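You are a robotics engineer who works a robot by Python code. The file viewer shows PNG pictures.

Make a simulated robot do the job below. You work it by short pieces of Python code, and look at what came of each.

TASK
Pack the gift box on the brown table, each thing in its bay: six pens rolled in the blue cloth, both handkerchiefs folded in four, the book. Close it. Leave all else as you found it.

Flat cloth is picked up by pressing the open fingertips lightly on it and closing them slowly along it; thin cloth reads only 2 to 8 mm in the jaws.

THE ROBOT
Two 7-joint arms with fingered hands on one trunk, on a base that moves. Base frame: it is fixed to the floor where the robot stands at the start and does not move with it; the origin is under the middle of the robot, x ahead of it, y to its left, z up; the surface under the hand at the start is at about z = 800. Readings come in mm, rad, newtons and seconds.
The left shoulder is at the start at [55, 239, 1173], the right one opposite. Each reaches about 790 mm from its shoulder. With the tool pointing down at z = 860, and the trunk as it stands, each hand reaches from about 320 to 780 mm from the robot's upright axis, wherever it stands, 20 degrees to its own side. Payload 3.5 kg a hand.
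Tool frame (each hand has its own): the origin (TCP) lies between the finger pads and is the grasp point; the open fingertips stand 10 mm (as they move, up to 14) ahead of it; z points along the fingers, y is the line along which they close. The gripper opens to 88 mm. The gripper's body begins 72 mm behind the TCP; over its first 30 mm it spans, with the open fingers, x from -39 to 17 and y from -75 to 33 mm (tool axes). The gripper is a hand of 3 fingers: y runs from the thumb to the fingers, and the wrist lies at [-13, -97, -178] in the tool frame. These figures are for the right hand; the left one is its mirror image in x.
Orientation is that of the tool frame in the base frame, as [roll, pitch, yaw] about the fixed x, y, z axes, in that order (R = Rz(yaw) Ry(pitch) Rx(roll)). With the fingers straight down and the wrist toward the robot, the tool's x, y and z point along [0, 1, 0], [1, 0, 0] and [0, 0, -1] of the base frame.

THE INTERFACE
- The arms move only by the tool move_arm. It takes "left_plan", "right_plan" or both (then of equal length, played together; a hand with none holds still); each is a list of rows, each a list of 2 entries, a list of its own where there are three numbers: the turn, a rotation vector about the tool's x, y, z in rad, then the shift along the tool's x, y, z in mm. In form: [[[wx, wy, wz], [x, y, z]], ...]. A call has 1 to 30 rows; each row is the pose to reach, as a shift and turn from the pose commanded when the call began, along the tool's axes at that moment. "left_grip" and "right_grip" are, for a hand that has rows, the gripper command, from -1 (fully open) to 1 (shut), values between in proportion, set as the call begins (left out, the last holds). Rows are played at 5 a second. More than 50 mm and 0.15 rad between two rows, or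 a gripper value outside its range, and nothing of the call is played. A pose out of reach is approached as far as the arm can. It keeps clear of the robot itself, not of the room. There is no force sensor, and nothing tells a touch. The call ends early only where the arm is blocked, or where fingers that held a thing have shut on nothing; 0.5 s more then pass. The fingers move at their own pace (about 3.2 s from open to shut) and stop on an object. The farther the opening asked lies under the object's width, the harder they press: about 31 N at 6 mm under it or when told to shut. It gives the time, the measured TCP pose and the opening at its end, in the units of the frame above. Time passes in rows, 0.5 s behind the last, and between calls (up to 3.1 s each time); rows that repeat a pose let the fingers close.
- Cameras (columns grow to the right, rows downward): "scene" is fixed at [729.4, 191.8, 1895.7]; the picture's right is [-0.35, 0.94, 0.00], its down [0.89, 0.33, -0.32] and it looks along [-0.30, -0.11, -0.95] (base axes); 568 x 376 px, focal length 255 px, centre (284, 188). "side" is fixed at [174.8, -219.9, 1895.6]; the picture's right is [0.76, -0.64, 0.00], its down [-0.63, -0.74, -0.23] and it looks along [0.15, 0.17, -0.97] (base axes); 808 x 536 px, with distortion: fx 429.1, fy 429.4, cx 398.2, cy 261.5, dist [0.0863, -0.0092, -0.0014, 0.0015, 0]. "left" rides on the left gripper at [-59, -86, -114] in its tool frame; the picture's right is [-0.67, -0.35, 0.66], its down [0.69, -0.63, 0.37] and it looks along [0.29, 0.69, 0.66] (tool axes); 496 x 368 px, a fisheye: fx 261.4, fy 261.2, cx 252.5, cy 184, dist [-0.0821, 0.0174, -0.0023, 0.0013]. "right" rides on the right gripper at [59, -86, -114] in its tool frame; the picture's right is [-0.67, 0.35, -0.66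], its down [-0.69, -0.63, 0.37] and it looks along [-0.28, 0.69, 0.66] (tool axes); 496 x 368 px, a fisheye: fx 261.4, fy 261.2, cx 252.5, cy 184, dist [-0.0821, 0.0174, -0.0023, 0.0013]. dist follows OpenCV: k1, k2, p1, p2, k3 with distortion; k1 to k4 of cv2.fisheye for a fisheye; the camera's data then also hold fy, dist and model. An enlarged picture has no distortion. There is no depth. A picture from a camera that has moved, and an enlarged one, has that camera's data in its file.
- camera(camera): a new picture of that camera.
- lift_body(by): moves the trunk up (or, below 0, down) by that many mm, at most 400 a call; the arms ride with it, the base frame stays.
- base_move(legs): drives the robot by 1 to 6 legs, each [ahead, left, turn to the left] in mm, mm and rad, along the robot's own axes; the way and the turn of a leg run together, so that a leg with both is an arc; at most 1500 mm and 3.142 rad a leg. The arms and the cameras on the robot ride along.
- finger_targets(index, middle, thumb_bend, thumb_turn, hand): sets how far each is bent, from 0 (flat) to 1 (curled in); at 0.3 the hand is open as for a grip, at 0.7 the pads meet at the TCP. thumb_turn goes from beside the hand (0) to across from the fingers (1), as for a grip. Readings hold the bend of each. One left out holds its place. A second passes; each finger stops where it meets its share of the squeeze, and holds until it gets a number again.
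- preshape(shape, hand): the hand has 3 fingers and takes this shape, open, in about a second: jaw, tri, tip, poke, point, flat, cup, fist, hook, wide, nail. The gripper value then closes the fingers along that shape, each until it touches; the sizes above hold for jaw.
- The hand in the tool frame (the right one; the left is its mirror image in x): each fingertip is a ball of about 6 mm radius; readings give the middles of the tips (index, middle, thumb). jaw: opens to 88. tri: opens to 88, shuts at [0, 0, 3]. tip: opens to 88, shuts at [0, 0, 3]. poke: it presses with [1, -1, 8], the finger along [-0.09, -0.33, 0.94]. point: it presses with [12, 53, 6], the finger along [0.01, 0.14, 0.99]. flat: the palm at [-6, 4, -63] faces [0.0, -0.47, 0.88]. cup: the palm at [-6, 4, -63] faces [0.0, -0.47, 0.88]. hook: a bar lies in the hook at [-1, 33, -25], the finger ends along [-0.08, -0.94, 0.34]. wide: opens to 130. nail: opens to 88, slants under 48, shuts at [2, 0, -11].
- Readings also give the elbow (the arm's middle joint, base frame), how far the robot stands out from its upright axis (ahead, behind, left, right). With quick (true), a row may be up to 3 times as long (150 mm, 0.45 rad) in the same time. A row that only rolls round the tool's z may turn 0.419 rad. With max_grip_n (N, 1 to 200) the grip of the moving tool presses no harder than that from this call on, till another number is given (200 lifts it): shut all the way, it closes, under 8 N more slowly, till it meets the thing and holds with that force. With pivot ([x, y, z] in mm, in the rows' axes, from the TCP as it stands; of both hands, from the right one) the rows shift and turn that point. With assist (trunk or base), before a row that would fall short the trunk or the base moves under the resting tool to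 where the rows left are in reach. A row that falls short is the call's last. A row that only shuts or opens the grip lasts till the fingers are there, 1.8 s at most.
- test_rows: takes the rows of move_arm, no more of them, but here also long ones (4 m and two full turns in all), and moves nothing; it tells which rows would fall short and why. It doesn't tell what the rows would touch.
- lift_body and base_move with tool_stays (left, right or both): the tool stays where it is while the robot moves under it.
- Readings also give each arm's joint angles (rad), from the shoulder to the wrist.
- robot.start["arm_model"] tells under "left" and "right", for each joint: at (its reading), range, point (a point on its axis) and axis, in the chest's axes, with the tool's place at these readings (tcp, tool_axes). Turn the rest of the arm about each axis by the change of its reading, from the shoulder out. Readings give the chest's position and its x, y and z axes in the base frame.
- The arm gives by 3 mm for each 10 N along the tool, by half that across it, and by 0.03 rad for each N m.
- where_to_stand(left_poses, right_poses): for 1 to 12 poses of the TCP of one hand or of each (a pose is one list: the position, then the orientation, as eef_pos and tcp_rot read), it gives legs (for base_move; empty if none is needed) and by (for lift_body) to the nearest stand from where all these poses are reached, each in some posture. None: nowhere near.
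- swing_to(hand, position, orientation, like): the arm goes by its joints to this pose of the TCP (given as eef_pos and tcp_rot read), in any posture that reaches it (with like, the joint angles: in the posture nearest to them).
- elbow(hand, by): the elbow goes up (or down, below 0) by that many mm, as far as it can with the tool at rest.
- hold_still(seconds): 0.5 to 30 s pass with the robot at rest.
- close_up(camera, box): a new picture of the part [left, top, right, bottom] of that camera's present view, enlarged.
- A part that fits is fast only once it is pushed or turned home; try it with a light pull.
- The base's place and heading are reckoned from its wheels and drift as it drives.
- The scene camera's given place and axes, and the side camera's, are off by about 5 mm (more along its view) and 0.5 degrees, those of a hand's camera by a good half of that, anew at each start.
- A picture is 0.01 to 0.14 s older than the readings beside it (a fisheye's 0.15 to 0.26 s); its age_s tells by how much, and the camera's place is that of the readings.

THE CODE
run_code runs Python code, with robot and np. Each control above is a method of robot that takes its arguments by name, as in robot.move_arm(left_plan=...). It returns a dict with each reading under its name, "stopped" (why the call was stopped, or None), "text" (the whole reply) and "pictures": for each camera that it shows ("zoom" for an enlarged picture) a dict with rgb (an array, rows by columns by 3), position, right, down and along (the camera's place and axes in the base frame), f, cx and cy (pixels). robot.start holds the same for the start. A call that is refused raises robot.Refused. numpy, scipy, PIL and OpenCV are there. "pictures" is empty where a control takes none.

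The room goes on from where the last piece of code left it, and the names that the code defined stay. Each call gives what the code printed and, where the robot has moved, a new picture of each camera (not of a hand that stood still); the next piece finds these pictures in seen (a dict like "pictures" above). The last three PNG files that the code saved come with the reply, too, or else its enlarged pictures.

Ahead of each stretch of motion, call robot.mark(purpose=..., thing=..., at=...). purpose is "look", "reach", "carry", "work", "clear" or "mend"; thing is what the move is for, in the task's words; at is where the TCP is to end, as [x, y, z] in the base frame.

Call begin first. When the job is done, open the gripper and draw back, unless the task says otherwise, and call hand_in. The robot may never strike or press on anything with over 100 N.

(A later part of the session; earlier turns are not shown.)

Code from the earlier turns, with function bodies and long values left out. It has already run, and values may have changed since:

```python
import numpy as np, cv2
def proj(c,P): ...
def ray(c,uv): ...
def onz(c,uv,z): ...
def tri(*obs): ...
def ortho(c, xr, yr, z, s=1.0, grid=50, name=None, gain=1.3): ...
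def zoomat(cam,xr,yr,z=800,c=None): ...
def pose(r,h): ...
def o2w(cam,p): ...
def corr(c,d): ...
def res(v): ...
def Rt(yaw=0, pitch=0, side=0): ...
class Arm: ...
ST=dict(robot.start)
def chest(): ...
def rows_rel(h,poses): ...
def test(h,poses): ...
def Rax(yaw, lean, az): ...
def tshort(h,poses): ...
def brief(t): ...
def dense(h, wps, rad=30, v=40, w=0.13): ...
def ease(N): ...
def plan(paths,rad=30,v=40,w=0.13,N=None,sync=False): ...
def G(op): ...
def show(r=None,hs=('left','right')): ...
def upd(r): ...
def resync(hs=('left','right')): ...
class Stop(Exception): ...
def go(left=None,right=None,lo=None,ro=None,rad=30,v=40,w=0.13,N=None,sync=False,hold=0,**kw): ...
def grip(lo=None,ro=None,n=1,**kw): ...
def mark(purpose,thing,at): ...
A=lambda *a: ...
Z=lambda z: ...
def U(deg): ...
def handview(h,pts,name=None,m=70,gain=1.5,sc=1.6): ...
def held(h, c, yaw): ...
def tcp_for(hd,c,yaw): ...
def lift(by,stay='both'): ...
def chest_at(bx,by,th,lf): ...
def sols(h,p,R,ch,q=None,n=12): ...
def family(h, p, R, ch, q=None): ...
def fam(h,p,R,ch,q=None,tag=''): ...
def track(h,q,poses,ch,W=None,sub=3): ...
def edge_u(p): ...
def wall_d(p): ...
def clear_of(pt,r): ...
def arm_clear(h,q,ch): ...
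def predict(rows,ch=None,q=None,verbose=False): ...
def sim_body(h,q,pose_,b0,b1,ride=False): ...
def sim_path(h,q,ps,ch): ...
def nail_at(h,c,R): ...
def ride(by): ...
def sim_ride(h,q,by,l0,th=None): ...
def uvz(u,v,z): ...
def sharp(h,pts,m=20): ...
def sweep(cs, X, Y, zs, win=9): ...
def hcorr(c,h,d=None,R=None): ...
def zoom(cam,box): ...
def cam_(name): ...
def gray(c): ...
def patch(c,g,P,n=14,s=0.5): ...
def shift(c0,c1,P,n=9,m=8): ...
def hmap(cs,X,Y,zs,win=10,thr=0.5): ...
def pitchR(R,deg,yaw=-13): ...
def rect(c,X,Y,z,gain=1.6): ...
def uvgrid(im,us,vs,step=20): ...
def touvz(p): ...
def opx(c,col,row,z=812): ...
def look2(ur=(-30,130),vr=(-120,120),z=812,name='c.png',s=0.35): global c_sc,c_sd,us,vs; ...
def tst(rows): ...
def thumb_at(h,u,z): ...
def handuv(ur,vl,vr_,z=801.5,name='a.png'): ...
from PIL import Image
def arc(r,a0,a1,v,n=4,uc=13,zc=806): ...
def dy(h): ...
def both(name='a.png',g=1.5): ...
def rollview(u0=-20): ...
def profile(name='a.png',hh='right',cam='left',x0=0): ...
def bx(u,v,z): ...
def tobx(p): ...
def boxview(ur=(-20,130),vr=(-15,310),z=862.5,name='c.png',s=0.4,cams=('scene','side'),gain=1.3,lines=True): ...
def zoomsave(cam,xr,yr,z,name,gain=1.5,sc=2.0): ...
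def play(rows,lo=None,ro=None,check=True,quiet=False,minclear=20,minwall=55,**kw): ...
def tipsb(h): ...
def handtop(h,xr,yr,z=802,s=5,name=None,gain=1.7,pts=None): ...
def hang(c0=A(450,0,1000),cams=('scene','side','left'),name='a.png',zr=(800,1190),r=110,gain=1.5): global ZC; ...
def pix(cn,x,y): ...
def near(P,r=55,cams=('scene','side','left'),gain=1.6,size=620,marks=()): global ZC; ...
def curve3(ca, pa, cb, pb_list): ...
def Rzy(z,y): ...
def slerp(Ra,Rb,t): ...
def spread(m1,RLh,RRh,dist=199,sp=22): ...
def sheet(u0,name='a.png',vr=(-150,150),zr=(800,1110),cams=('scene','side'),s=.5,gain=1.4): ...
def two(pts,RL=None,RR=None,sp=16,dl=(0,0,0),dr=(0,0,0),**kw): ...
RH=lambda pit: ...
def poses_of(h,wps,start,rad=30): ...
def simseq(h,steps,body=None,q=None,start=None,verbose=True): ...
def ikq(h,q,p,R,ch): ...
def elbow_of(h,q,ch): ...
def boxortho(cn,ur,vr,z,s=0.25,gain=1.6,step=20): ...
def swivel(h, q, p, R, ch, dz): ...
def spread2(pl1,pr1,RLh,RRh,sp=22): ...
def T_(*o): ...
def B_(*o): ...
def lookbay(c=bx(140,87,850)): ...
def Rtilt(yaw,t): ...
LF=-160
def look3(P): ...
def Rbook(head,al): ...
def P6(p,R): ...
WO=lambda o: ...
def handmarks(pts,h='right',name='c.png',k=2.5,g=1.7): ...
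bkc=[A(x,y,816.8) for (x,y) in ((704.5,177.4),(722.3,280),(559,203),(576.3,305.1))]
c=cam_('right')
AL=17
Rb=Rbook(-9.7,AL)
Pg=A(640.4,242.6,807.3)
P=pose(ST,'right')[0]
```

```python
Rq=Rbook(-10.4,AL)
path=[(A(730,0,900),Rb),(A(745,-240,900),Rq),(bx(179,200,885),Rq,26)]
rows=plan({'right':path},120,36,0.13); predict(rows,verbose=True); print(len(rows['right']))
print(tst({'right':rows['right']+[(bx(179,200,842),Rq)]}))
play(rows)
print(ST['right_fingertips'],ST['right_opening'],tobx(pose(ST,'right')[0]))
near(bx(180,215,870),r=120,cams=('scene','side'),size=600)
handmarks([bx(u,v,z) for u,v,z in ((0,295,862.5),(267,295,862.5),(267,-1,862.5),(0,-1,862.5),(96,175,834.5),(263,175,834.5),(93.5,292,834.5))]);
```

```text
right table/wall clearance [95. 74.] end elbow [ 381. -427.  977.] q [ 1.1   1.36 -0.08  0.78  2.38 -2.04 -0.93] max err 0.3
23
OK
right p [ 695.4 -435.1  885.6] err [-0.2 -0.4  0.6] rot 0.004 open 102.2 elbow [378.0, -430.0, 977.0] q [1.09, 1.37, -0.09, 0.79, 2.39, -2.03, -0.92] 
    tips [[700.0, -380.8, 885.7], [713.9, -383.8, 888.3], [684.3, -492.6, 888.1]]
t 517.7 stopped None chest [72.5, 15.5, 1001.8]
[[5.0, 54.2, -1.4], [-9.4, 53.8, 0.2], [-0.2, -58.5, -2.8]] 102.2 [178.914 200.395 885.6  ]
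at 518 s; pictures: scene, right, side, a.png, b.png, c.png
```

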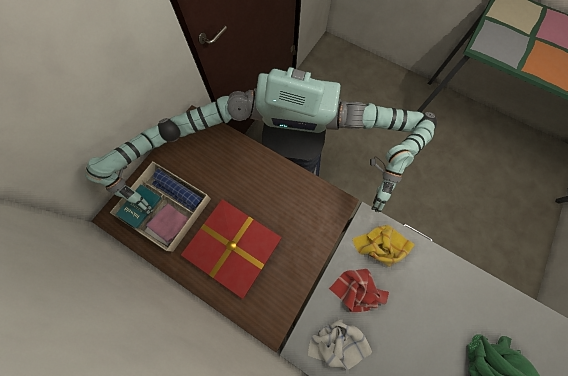

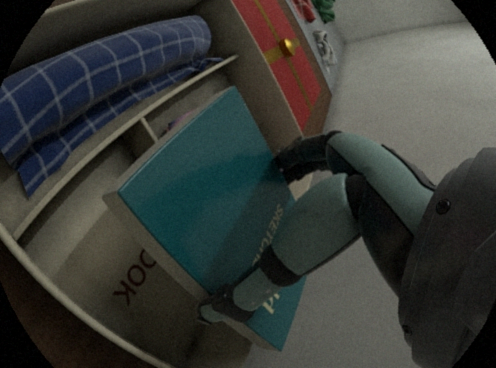

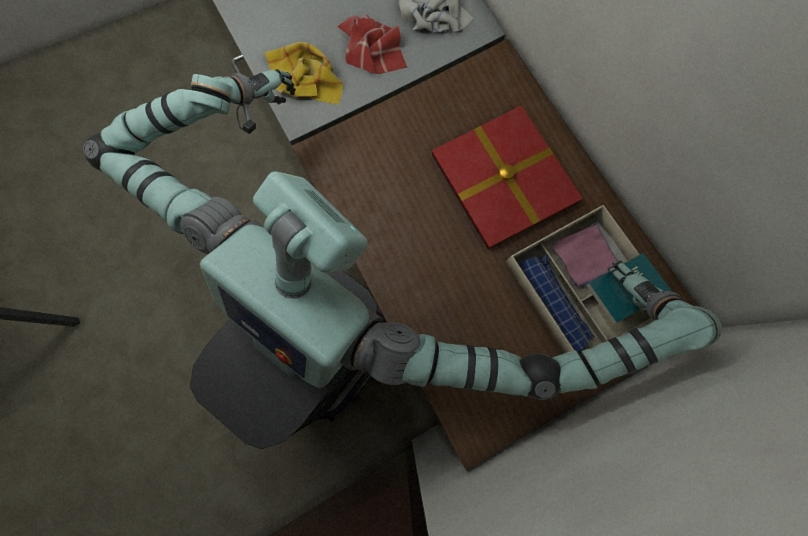

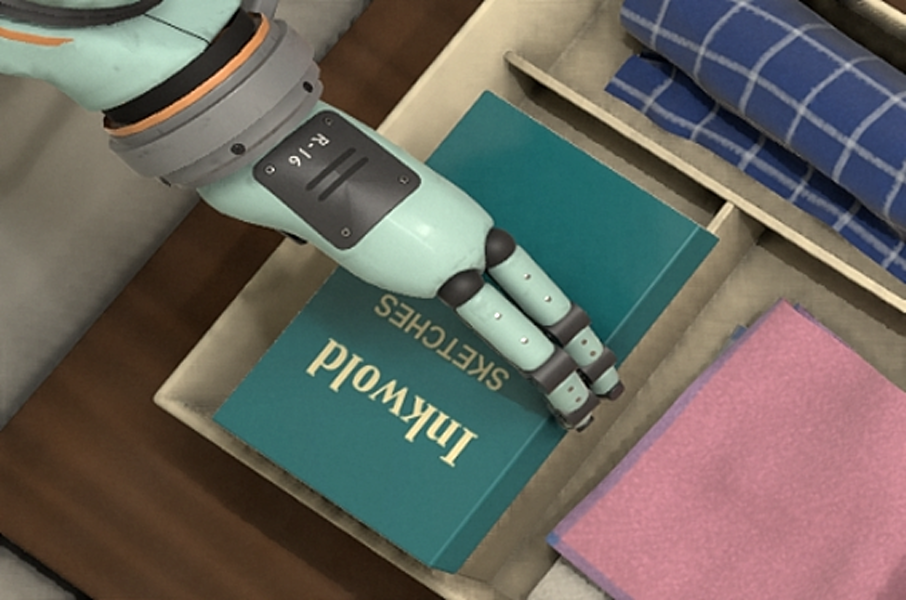

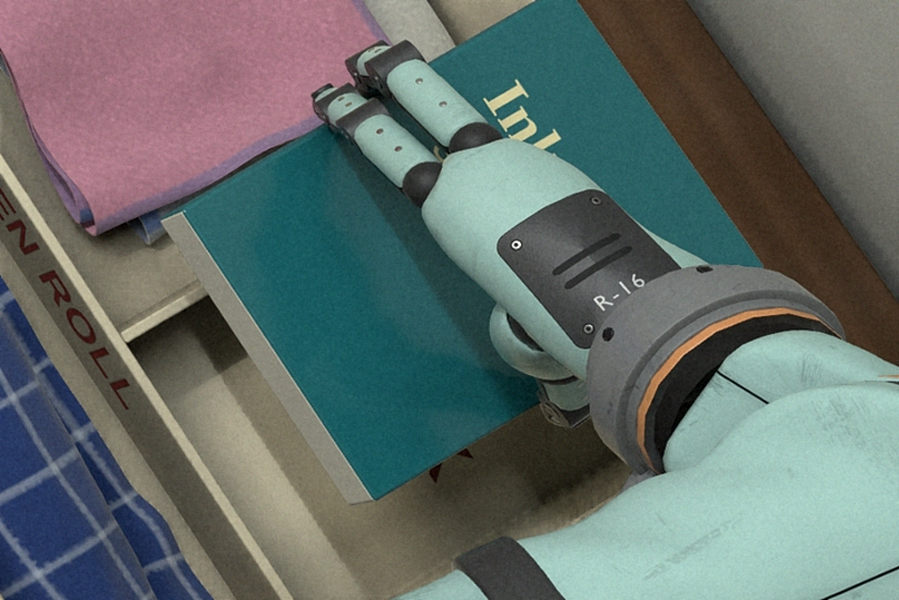

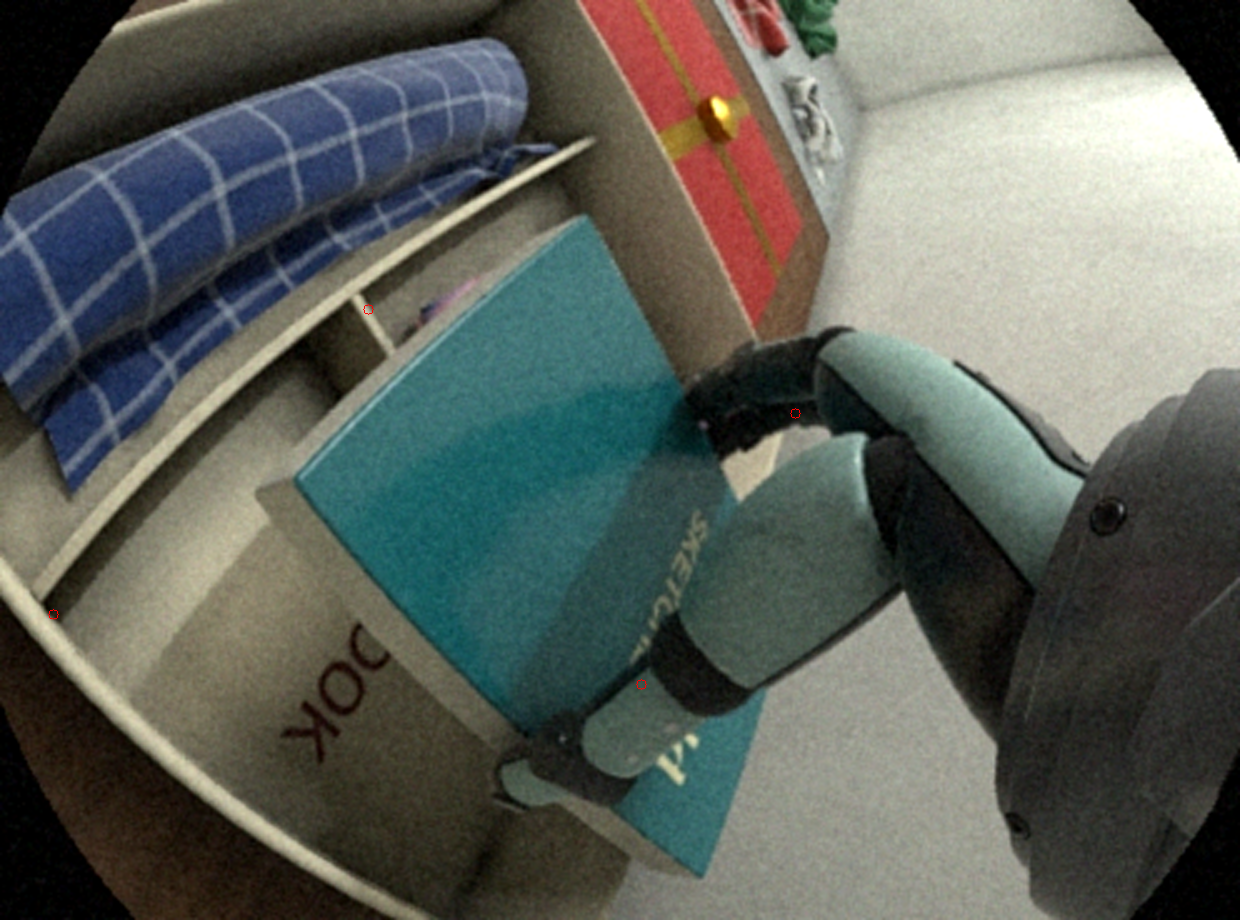

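```python
def B1(*o):
    p,e=tri(*o); return tobx(p).round(1),e
print('NL top',B1(pix('scene',700,226),pix('side',183,211)))
print('NL bot',B1(pix('scene',718,238),pix('side',162,219)))
print('NR top',B1(pix('scene',485,91),pix('side',372,500)))
print('T',B1(pix('scene',731,203),pix('side',122,336)))
for n,(x,y) in (('FL',(430,566)),('FR',(215,416)),('NR',(485,91)),('NL',(700,226))): print(n,tobx(onz(*pix('scene',x,y),894.5)).round(1))
print('box FR',tobx(onz(*pix('scene',153,399),862.5)).round(1),'div end',tobx(onz(*pix('scene',508,55),834.5)).round(1))
boxview((70,290),(130,310),862.5,name='a.png',s=0.3)
```

```text
NL top (array([108.6, 145.9, 893.6]), [0.4, 0.4])
NL bot (array([108.8, 145.8, 878.1]), [0.3, 0.3])
NR top (array([108.8, 249.7, 892.2]), [0.3, 0.3])
T (array([ 95.1, 174.4, 835.2]), [0.0, 0.0])
FL [256.9 145.5 894.5]
FR [255.5 248.7 894.5]
NR [109.  248.3 894.5]
NL [108.3 145.  894.5]
box FR [267.6 294.5 862.5] div end [ 93.  291.  834.5]
at 518 s; pictures: a.png
```

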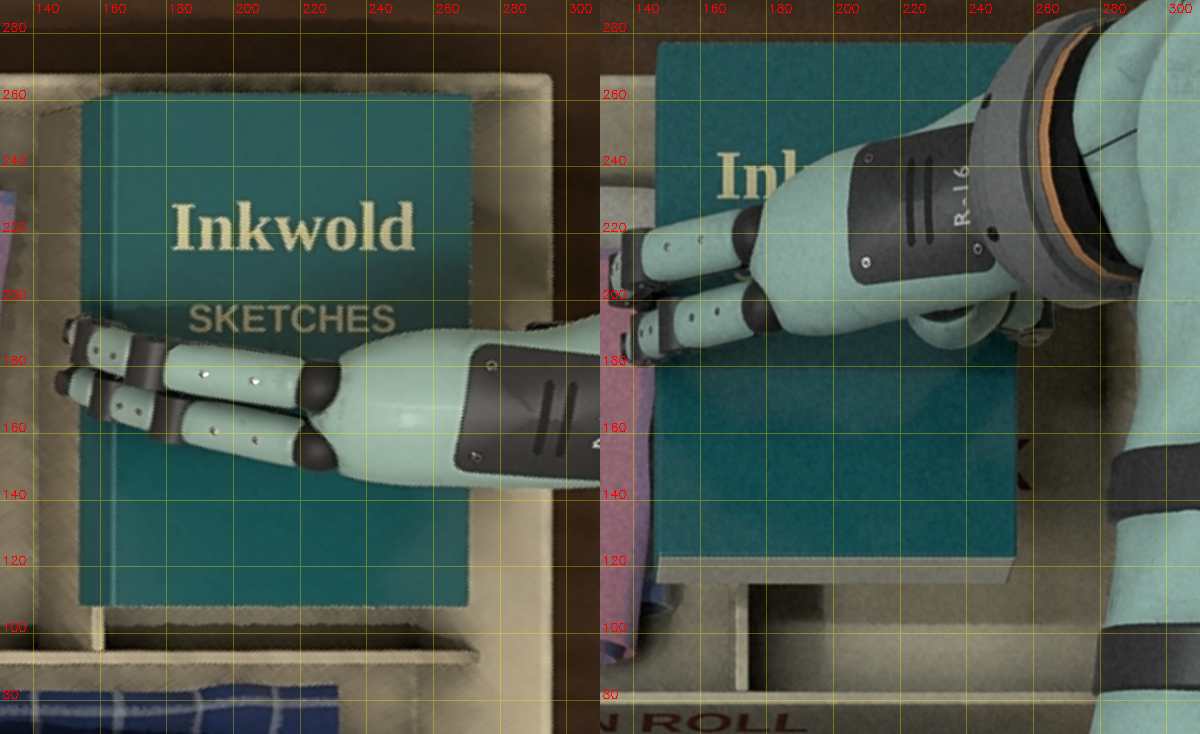

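```python
Pq=bx(176.2,203,843)
mark('carry','book',Pq)
go(right=[(Pq+Z(16),Rq,14),(Pq,Rq,6)],rad=8)
print(ST['right_fingertips'],ST['right_opening'],tobx(pose(ST,'right')[0]))
near(bx(180,215,850),r=110,cams=('scene','side'),size=600)
handmarks([]);
```

```text
right p [ 692.1 -436.8  844. ] err [-0.2  0.4  1. ] rot 0.004 open 102.2 elbow [369.0, -435.0, 954.0] q [0.96, 1.33, -0.03, 0.83, 2.35, -1.93, -1.0] 
    tips [[696.7, -382.5, 844.1], [710.6, -385.5, 846.7], [681.0, -494.3, 846.5]]
t 519.3 stopped None chest [72.0, 15.6, 1001.9]
[[5.0, 54.2, -1.4], [-9.4, 53.8, 0.2], [-0.2, -58.5, -2.8]] 102.2 [175.975 202.663 844.   ]
at 519 s; pictures: scene, right, side, a.png, b.png, c.png
```

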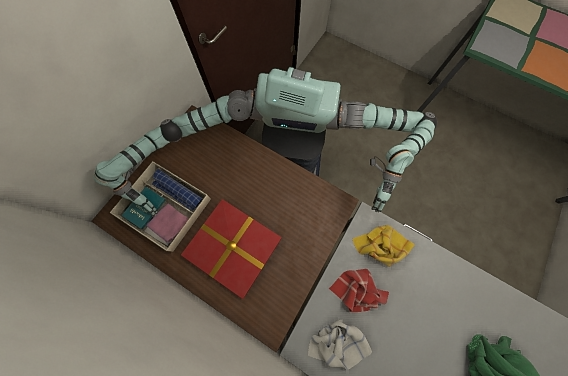

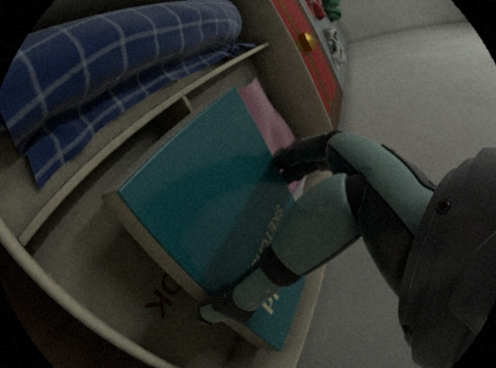

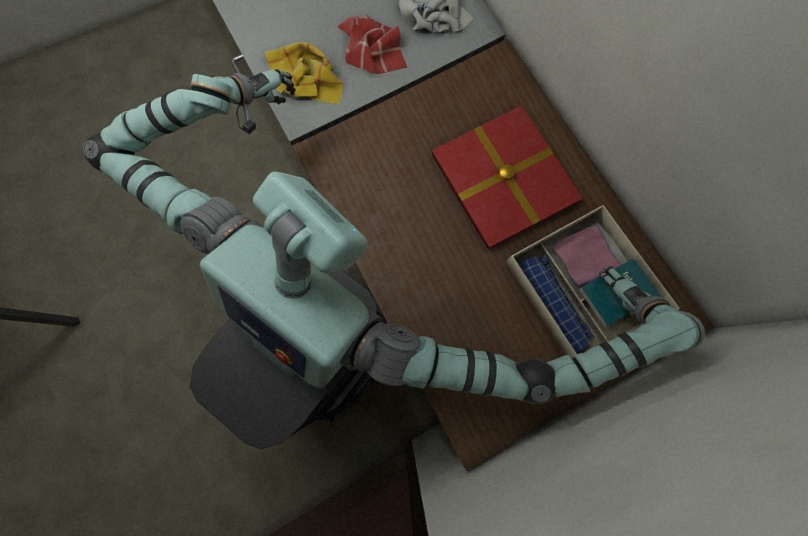

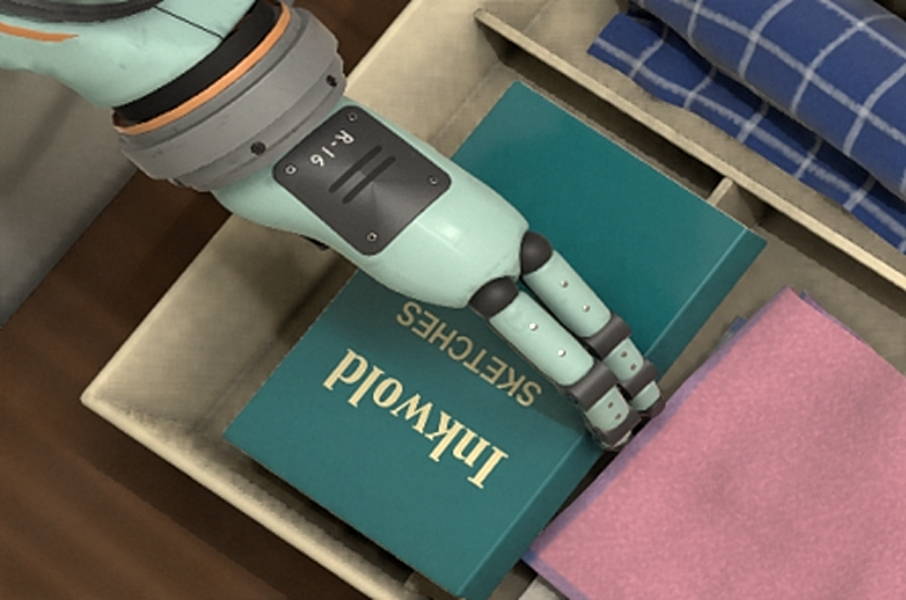

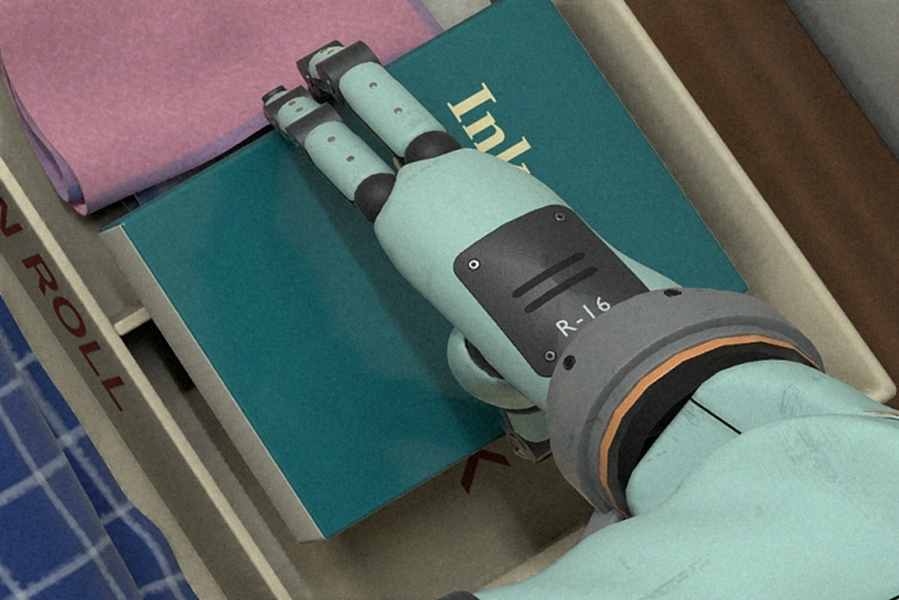

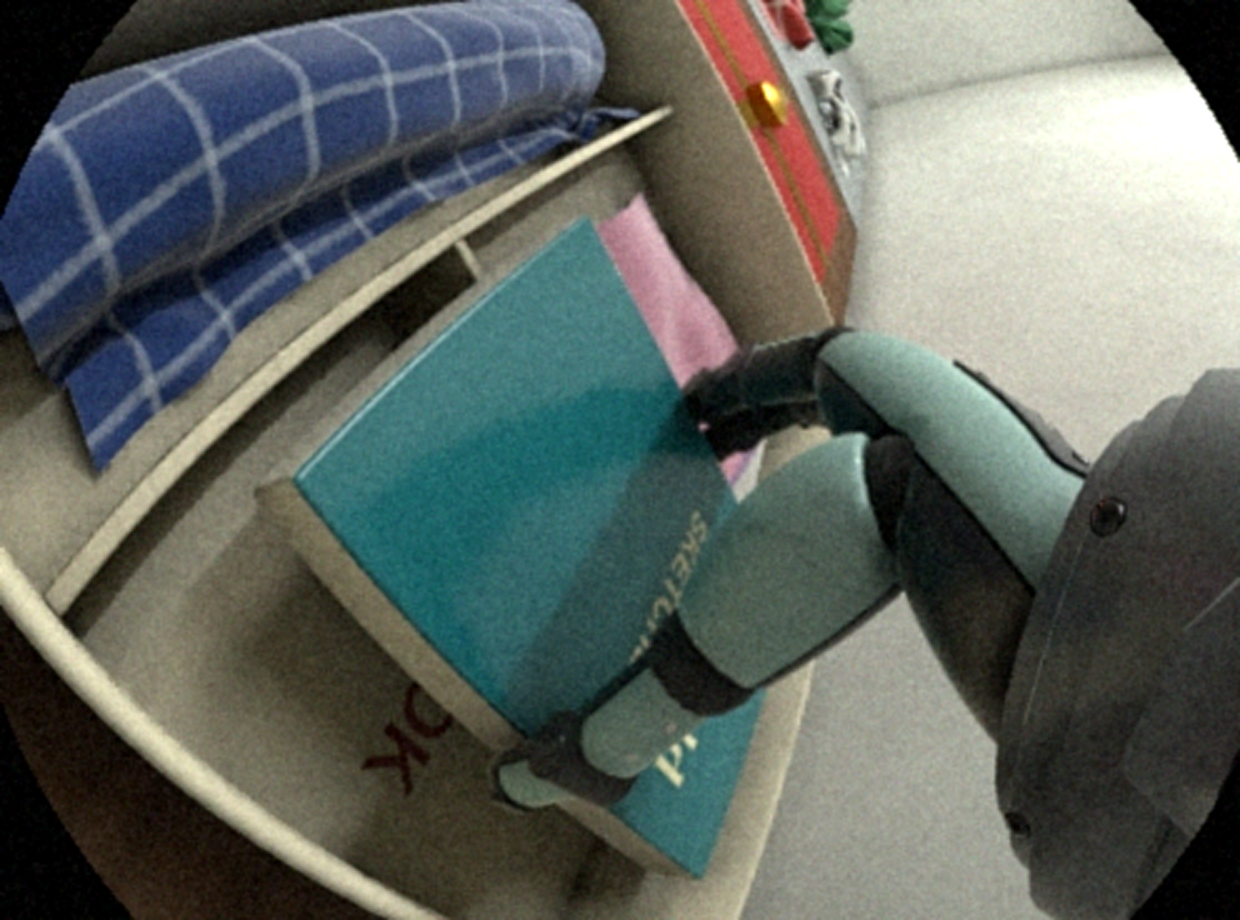

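```python
mark('clear','book',Pq)
play({'right':[(Pq-Z(1),Rq)]*3},ro=WO(115),check=False)
print(ST['right_fingertips'],ST['right_opening'],ST['right_bend'],tobx(pose(ST,'right')[0]))
near(bx(180,215,840),r=110,cams=('scene','side'),size=600)
handmarks([]);
```

```text
right p [ 692.1 -436.4  842.3] err [-0.2  0.8  0.3] rot 0.004 open 115.4 elbow [368.0, -435.0, 953.0] q [0.96, 1.33, -0.03, 0.84, 2.35, -1.93, -1.0] 
    tips [[696.7, -373.6, 846.6], [710.5, -376.5, 849.4], [678.2, -499.1, 849.3]]
t 520.4 stopped None chest [72.2, 15.6, 1001.8]
[[5.2, 62.6, -5.9], [-9.1, 62.2, -4.4], [0.3, -64.2, -7.6]] 115.4 [0.21, 0.22, 0.0, 1.0] [175.903 202.269 842.3  ]
at 520 s; pictures: scene, right, side, a.png, b.png, c.png
```

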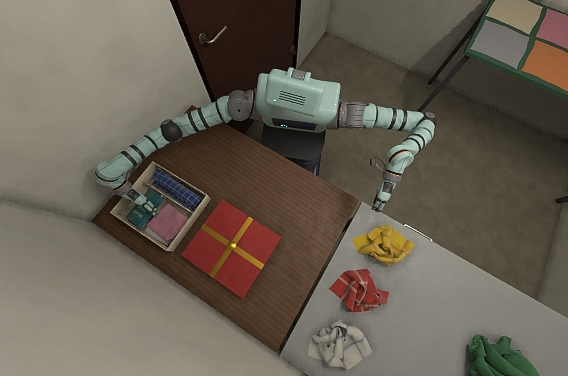

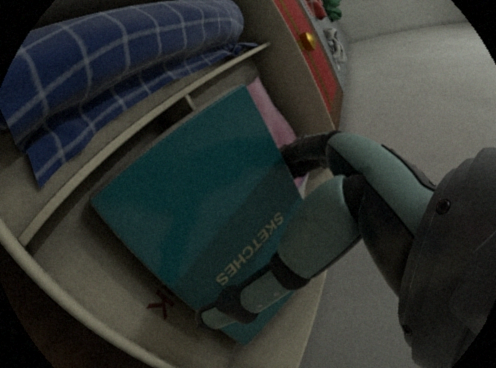

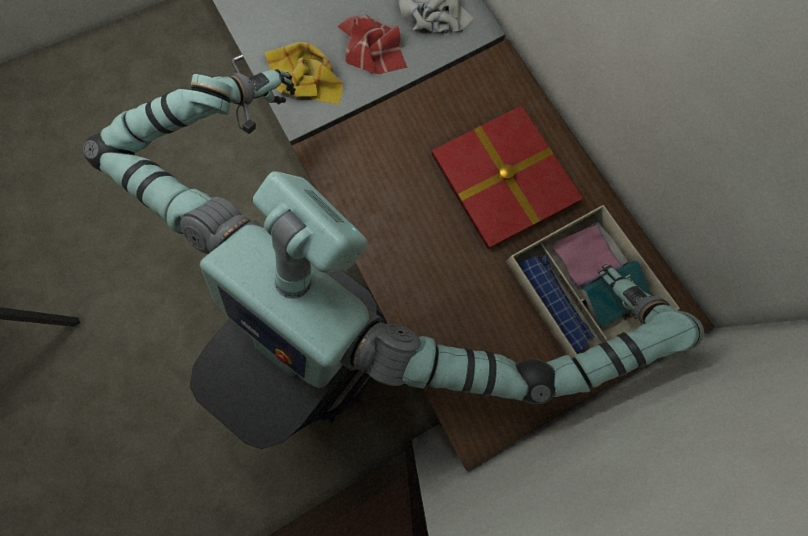

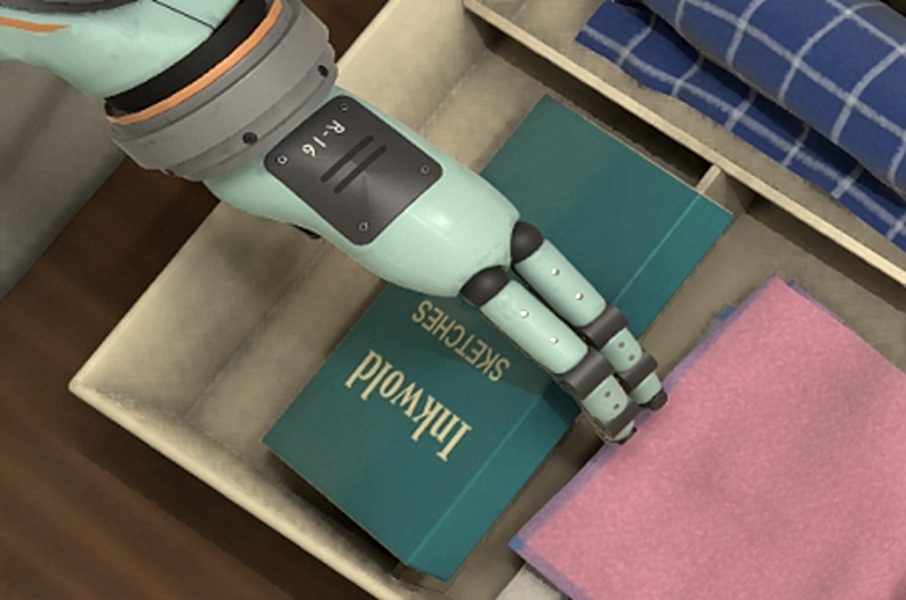

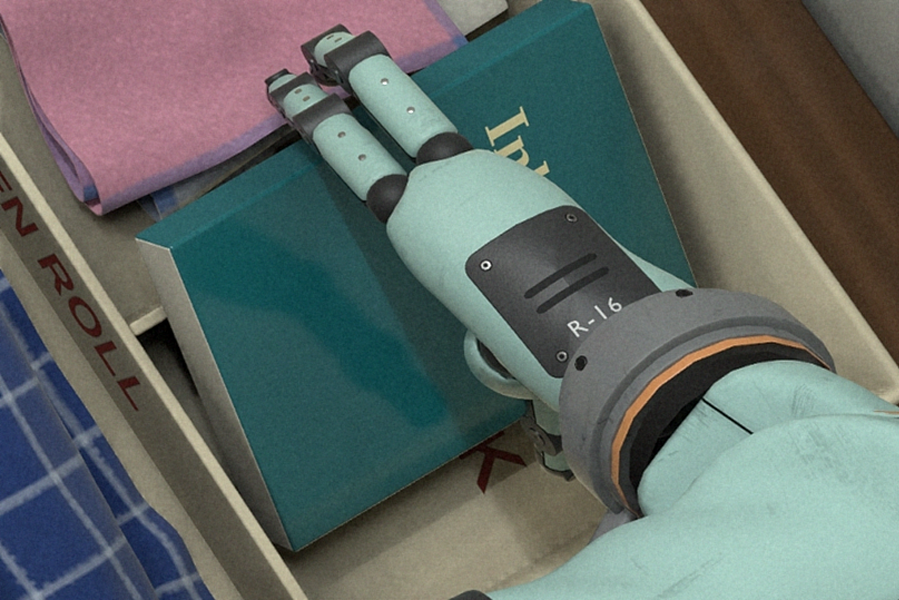

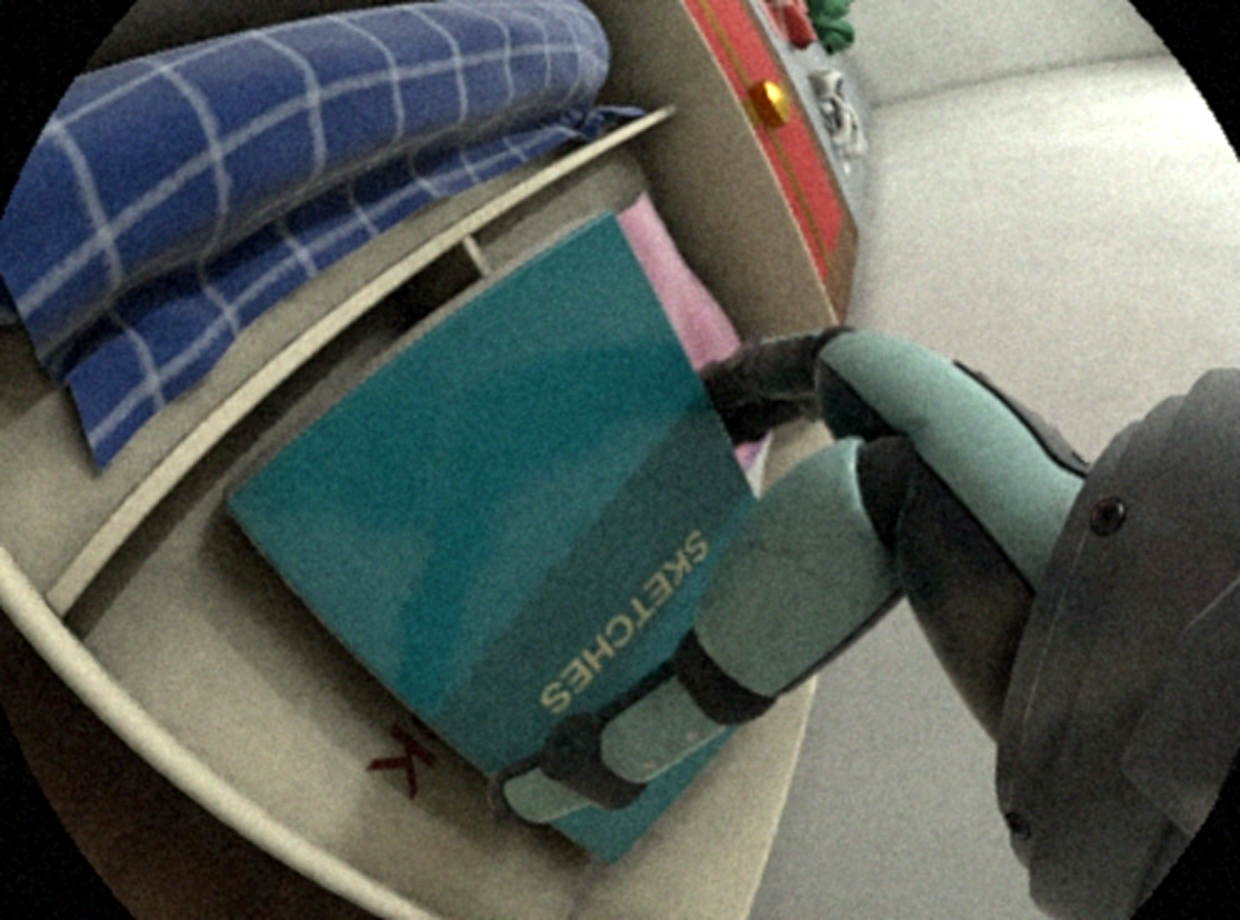

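```python
print('NL bot',B1(pix('scene',732,214),pix('side',135,239)))
print('NL top',B1(pix('scene',725,208),pix('side',170,248)))
print('NR top',B1(pix('scene',545,95),pix('side',295,552)))
print('FL',B1(pix('scene',441,581),pix('side',588,5)))
print([tobx(t).round(1) for t in tipsb('right')])
```

```text
NL bot (array([105.7, 152.2, 846.9]), [0.1, 0.1])
NL top (array([107.9, 156.6, 851.2]), [4.0, 4.0])
NR top (array([106.2, 253.8, 818.7]), [0.4, 0.4])
FL (array([258.6, 157. , 847.5]), [4.7, 4.7])
[array([169.1, 139.7, 846.6]), array([183.2, 140.1, 849.4]), array([173.5, 266.5, 849.3])]
at 520 s; pictures: none, as the robot has not moved
```

```python
Pp=Pq+Z(9.3)
mark('work','book',Pp)
play({'right':[(Pp,Rq)]*1},check=False)
r=upd(robot.finger_targets(index=0.6,middle=0.6,hand='right'))
print(ST['right_fingertips'],ST['right_opening'],ST['right_bend'],tobx(pose(ST,'right')[0]))
near(bx(180,215,840),r=110,cams=('scene','side'),size=600)
handmarks([]);
```

```text
right p [ 692.  -436.4  852.5] err [-0.3  0.8  0.2] rot 0.003 open 114.7 elbow [370.0, -435.0, 958.0] q [0.98, 1.34, -0.04, 0.83, 2.36, -1.95, -0.98] 
    tips [[696.6, -373.6, 856.7], [710.1, -375.7, 859.2], [678.9, -499.1, 858.3]]
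t 521.0 stopped None chest [72.2, 15.6, 1001.8]
[[4.7, 19.9, 2.9], [-9.7, 24.1, 4.2], [-0.2, -62.9, -6.7]] 69.4 [0.57, 0.52, 0.0, 1.0] [175.939 202.466 853.   ]
at 522 s; pictures: scene, right, side, a.png, b.png, c.png
```

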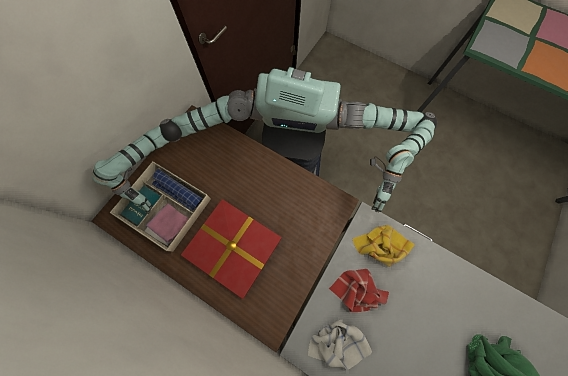

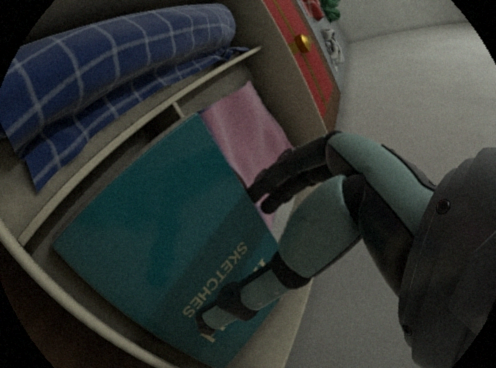

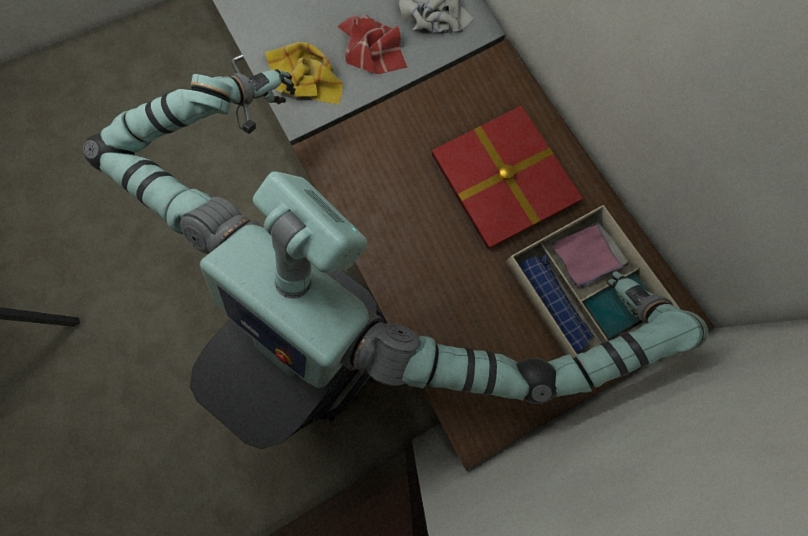

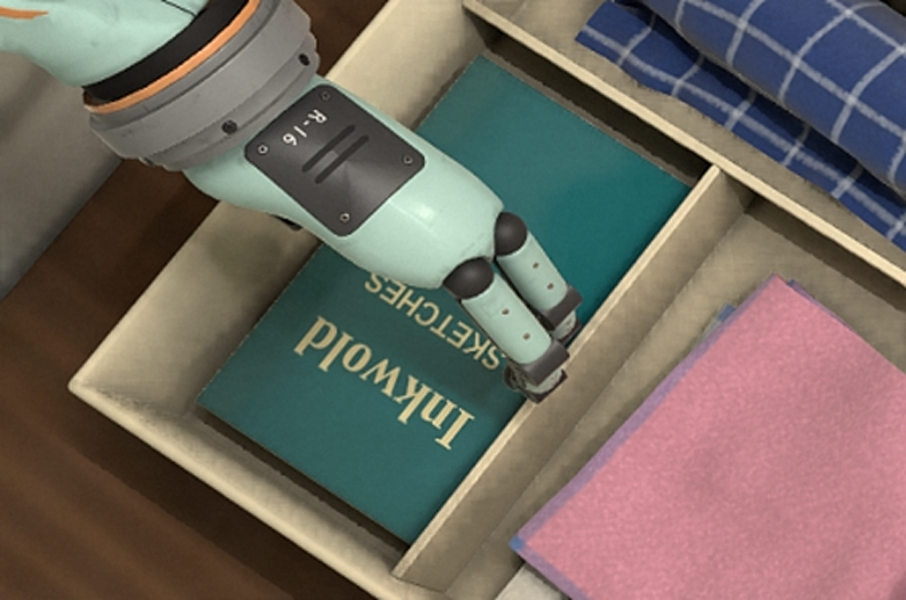

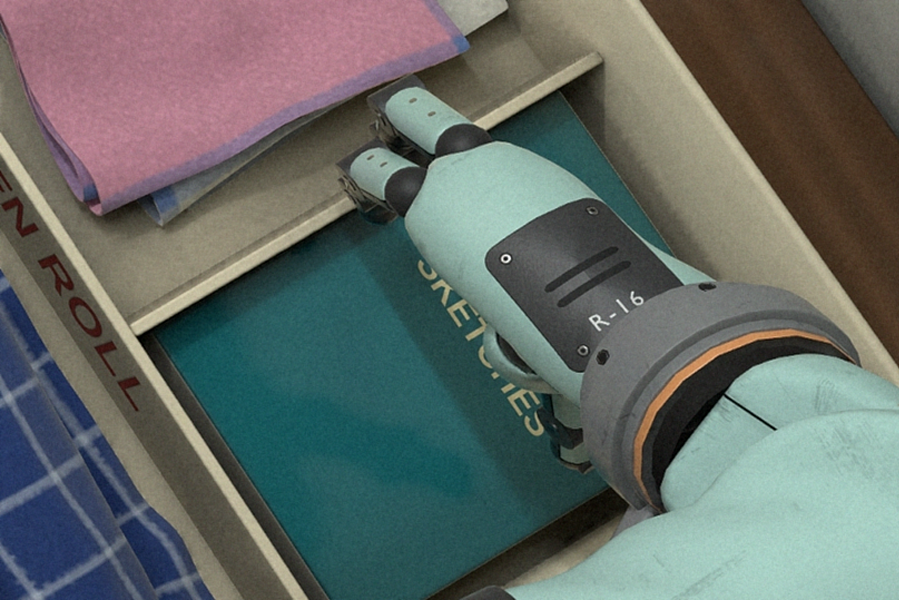

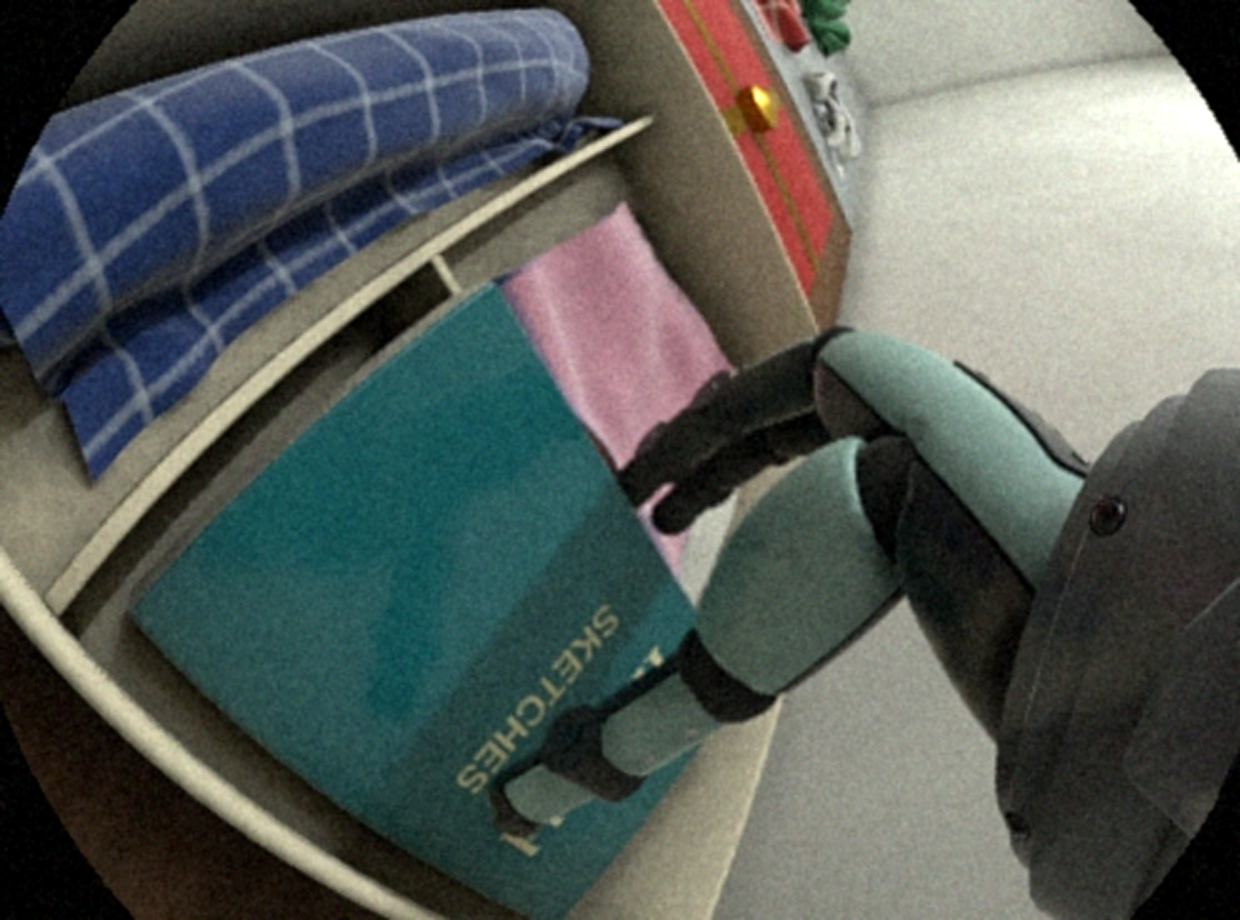

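```python
KN=A(711,-30,839)
near(KN,r=40,cams=('scene','side'),size=500,gain=1.3)
c=cam_('right'); uv=proj(c,KN); z=zoom('right',[uv[0]-30,uv[1]-30,uv[0]+30,uv[1]+30]); Image.fromarray(np.clip(z['rgb']*1.7,0,255).astype(np.uint8)).save('c.png'); z['s']=1; ZC['right']=z
print(ST['right_fingertips'])
```

```text
[[4.7, 19.9, 2.9], [-9.7, 24.1, 4.2], [-0.2, -62.9, -6.7]]
at 522 s; pictures: a.png, b.png, c.png
```

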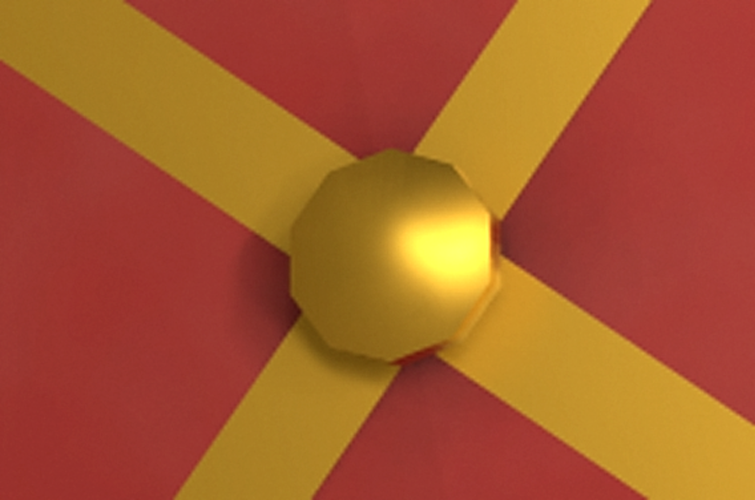

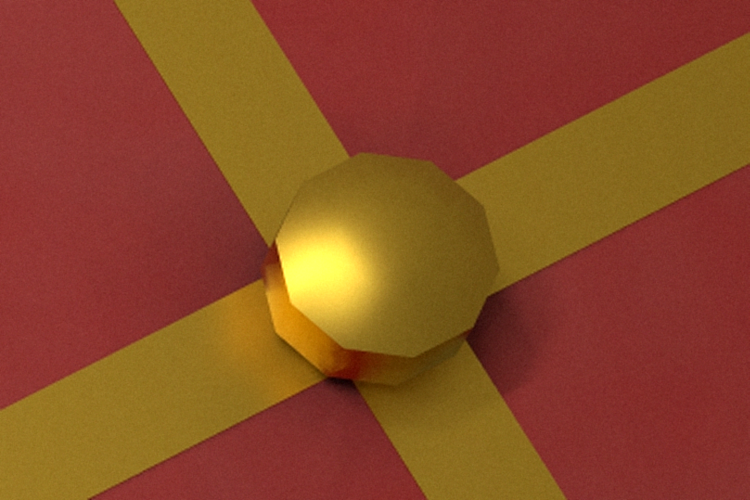

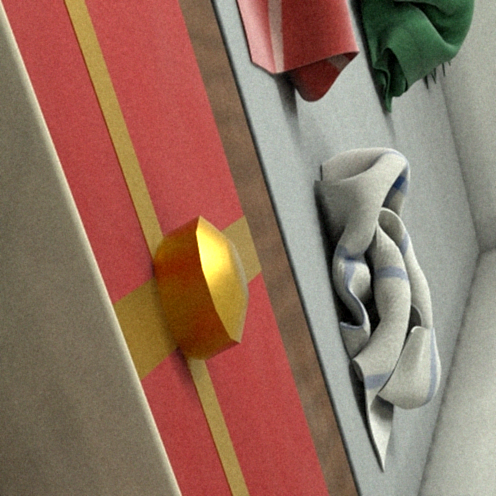

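```python
vs_=[(362,153),(431,161),(485,207),(499,272),(472,330),(413,357),(342,348),(289,302),(276,238),(303,180)]
for zz in (835,839,843):
    P=np.array([onz(*pix('side',x,y),zz) for x,y in vs_]); c0=P.mean(0); d=P-c0
    print(zz,c0.round(1),np.linalg.norm(d,axis=1).mean().round(1),(np.degrees(np.arctan2(d[:,1],d[:,0]))%36).round(0))
    print('  scene centre',onz(*pix('scene',392,256),zz).round(1))
print('bottom vertex',onz(*pix('side',392,386),822.5).round(1),'top vertex',[onz(*pix('side',413,357),zz).round(1) for zz in (835,839,843)])
# edge fitting of outlines
def edgefit(c,p0,p1,z,w=7,n=40,mode='red'):
    p0=np.array(p0,float);p1=np.array(p1,float); t=(p1-p0)/np.linalg.norm(p1-p0); nr=A(t[1],-t[0]) if False else np.array([t[1],-t[0]])
    s=np.linspace(0.06,0.94,n); d=np.arange(-w,w,0.1)
    XY=p0+s[:,None,None]*(p1-p0)+d[None,:,None]*nr
    uv=proj(c,np.concatenate([XY,np.full(XY.shape[:2]+(1,),z)],-1)).astype(np.float32)
    return cv2.remap(c['rgb'],uv[...,0],uv[...,1],cv2.INTER_CUBIC),d
LC=[(606.1,148.1),(543.4,-153.8),(815.9,-208.8),(877.7,92.4)]
ims=[]
for cn in ('scene','side'):
    row=[]
    for (x,y) in LC:
        c=zoomat(cn,(x-40,x+40),(y-40,y+40),822.5); im=ortho(c,(x-20,x+20),(y-20,y+20),822.5,s=9,grid=0,gain=1.6)
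        cv2.drawMarker(im,(180,180),(0,255,0),cv2.MARKER_CROSS,30,1); row.append(im[:360,:360])
    ims.append(np.hstack(row))
Image.fromarray(np.vstack(ims)).save('a.png')
```

```text
835 [713.5 -29.3 835. ] 20.1 [24. 24. 23. 23. 23. 24. 24. 23. 23. 23.]
  scene centre [710.9 -30.2 835. ]
839 [711.5 -30.1 839. ] 20.0 [24. 24. 23. 23. 23. 24. 24. 23. 23. 23.]
  scene centre [711.  -29.3 839. ]
843 [709.4 -30.8 843. ] 20.0 [24. 24. 23. 23. 23. 24. 24. 23. 23. 23.]
  scene centre [711.  -28.5 843. ]
bottom vertex [703.1 -46.3 822.5] top vertex [array([703.6, -46.7, 835. ]), array([701.6, -47.3, 839. ]), array([699.7, -48. , 843. ])]
at 522 s; pictures: a.png
```

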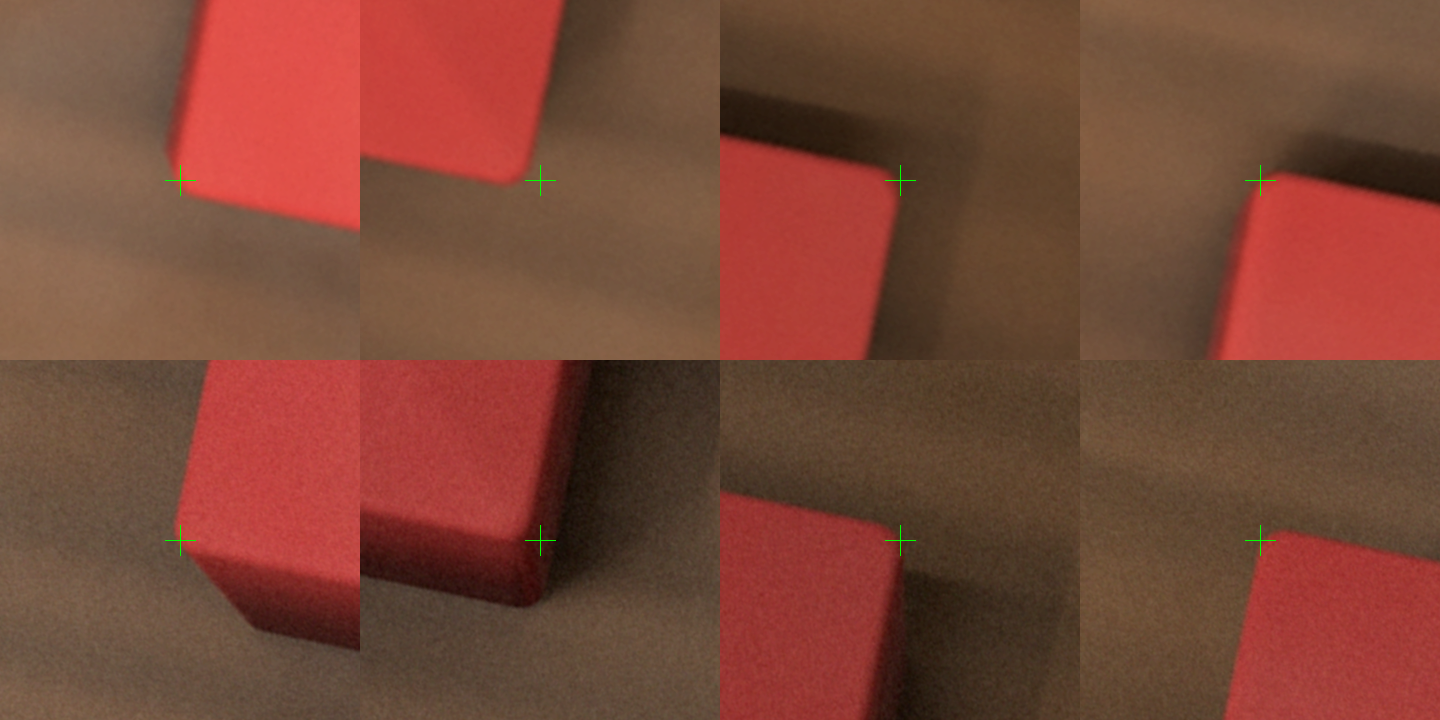

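```python
KN=A(711,-30,0); BC=bx(133.8,146.8,0)
xy=ST['robot x, y, heading']; print(xy,LF)
for yaw,pit in ((5.4,0),(41.4,0),(-30.6,0),(5.4,8)):
    print('---',yaw,pit)
    Rk=Rt(yaw,pit); Rk2=Rt(yaw+1.3,pit)
    simseq('right',[('path',[(bx(176,190,905),Rq),(A(730,-200,915),Rt((yaw+80)/2,0)),(KN+Z(885),Rk),(KN+Z(833),Rk)]),('path',[(KN+Z(915),Rk),(BC+Z(920),Rk2),(BC+Z(877),Rk2)])])
```

```text
[-2.8, 0.8, 0.216] -160
--- 5.4 0
right path clear [100.  72.] err 0.4 q [ 1.48  0.89 -0.85  1.52  1.37 -1.71  1.49] elbow [ 461. -287.  953.] p [711. -30. 833.]
right path clear [103.  56.] err 0.4 q [ 0.74  1.82 -0.43  1.61  1.91 -1.06  0.6 ] elbow [ 289. -474. 1059.] p [ 661. -374.  877.]
--- 41.4 0
right path clear [80. 72.] err 0.3 q [ 1.38  0.9  -0.66  1.42  1.58 -1.47  0.59] elbow [ 452. -300.  933.] p [711. -30. 833.]
right path clear [84. 68.] err 0.3 q [ 0.74  1.53 -0.11  1.31  2.26 -1.52 -0.15] elbow [ 319. -467.  987.] p [ 661. -374.  877.]
--- -30.6 0
right path clear [112.  72.] err 0.3 q [ 1.64  0.77 -1.03  1.36  1.53 -2.16  2.31] elbow [ 474. -236.  976.] p [711. -30. 833.]
right path clear [126.  69.] err 0.4 q [ 1.06  1.74 -0.66  1.72  1.62 -1.52  1.6 ] elbow [ 312. -465. 1048.] p [ 661. -374.  877.]
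--- 5.4 8
right path clear [84. 72.] err 0.4 q [ 1.4   0.91 -0.82  1.64  1.18 -1.67  1.55] elbow [ 453. -299.  937.] p [711. -30. 833.]
right path clear [86. 56.] err 0.4 q [ 0.58  1.98 -0.45  1.71  1.82 -0.67  0.58] elbow [ 269. -469. 1097.] p [ 661. -374.  877.]
at 522 s; pictures: none, as the robot has not moved
```

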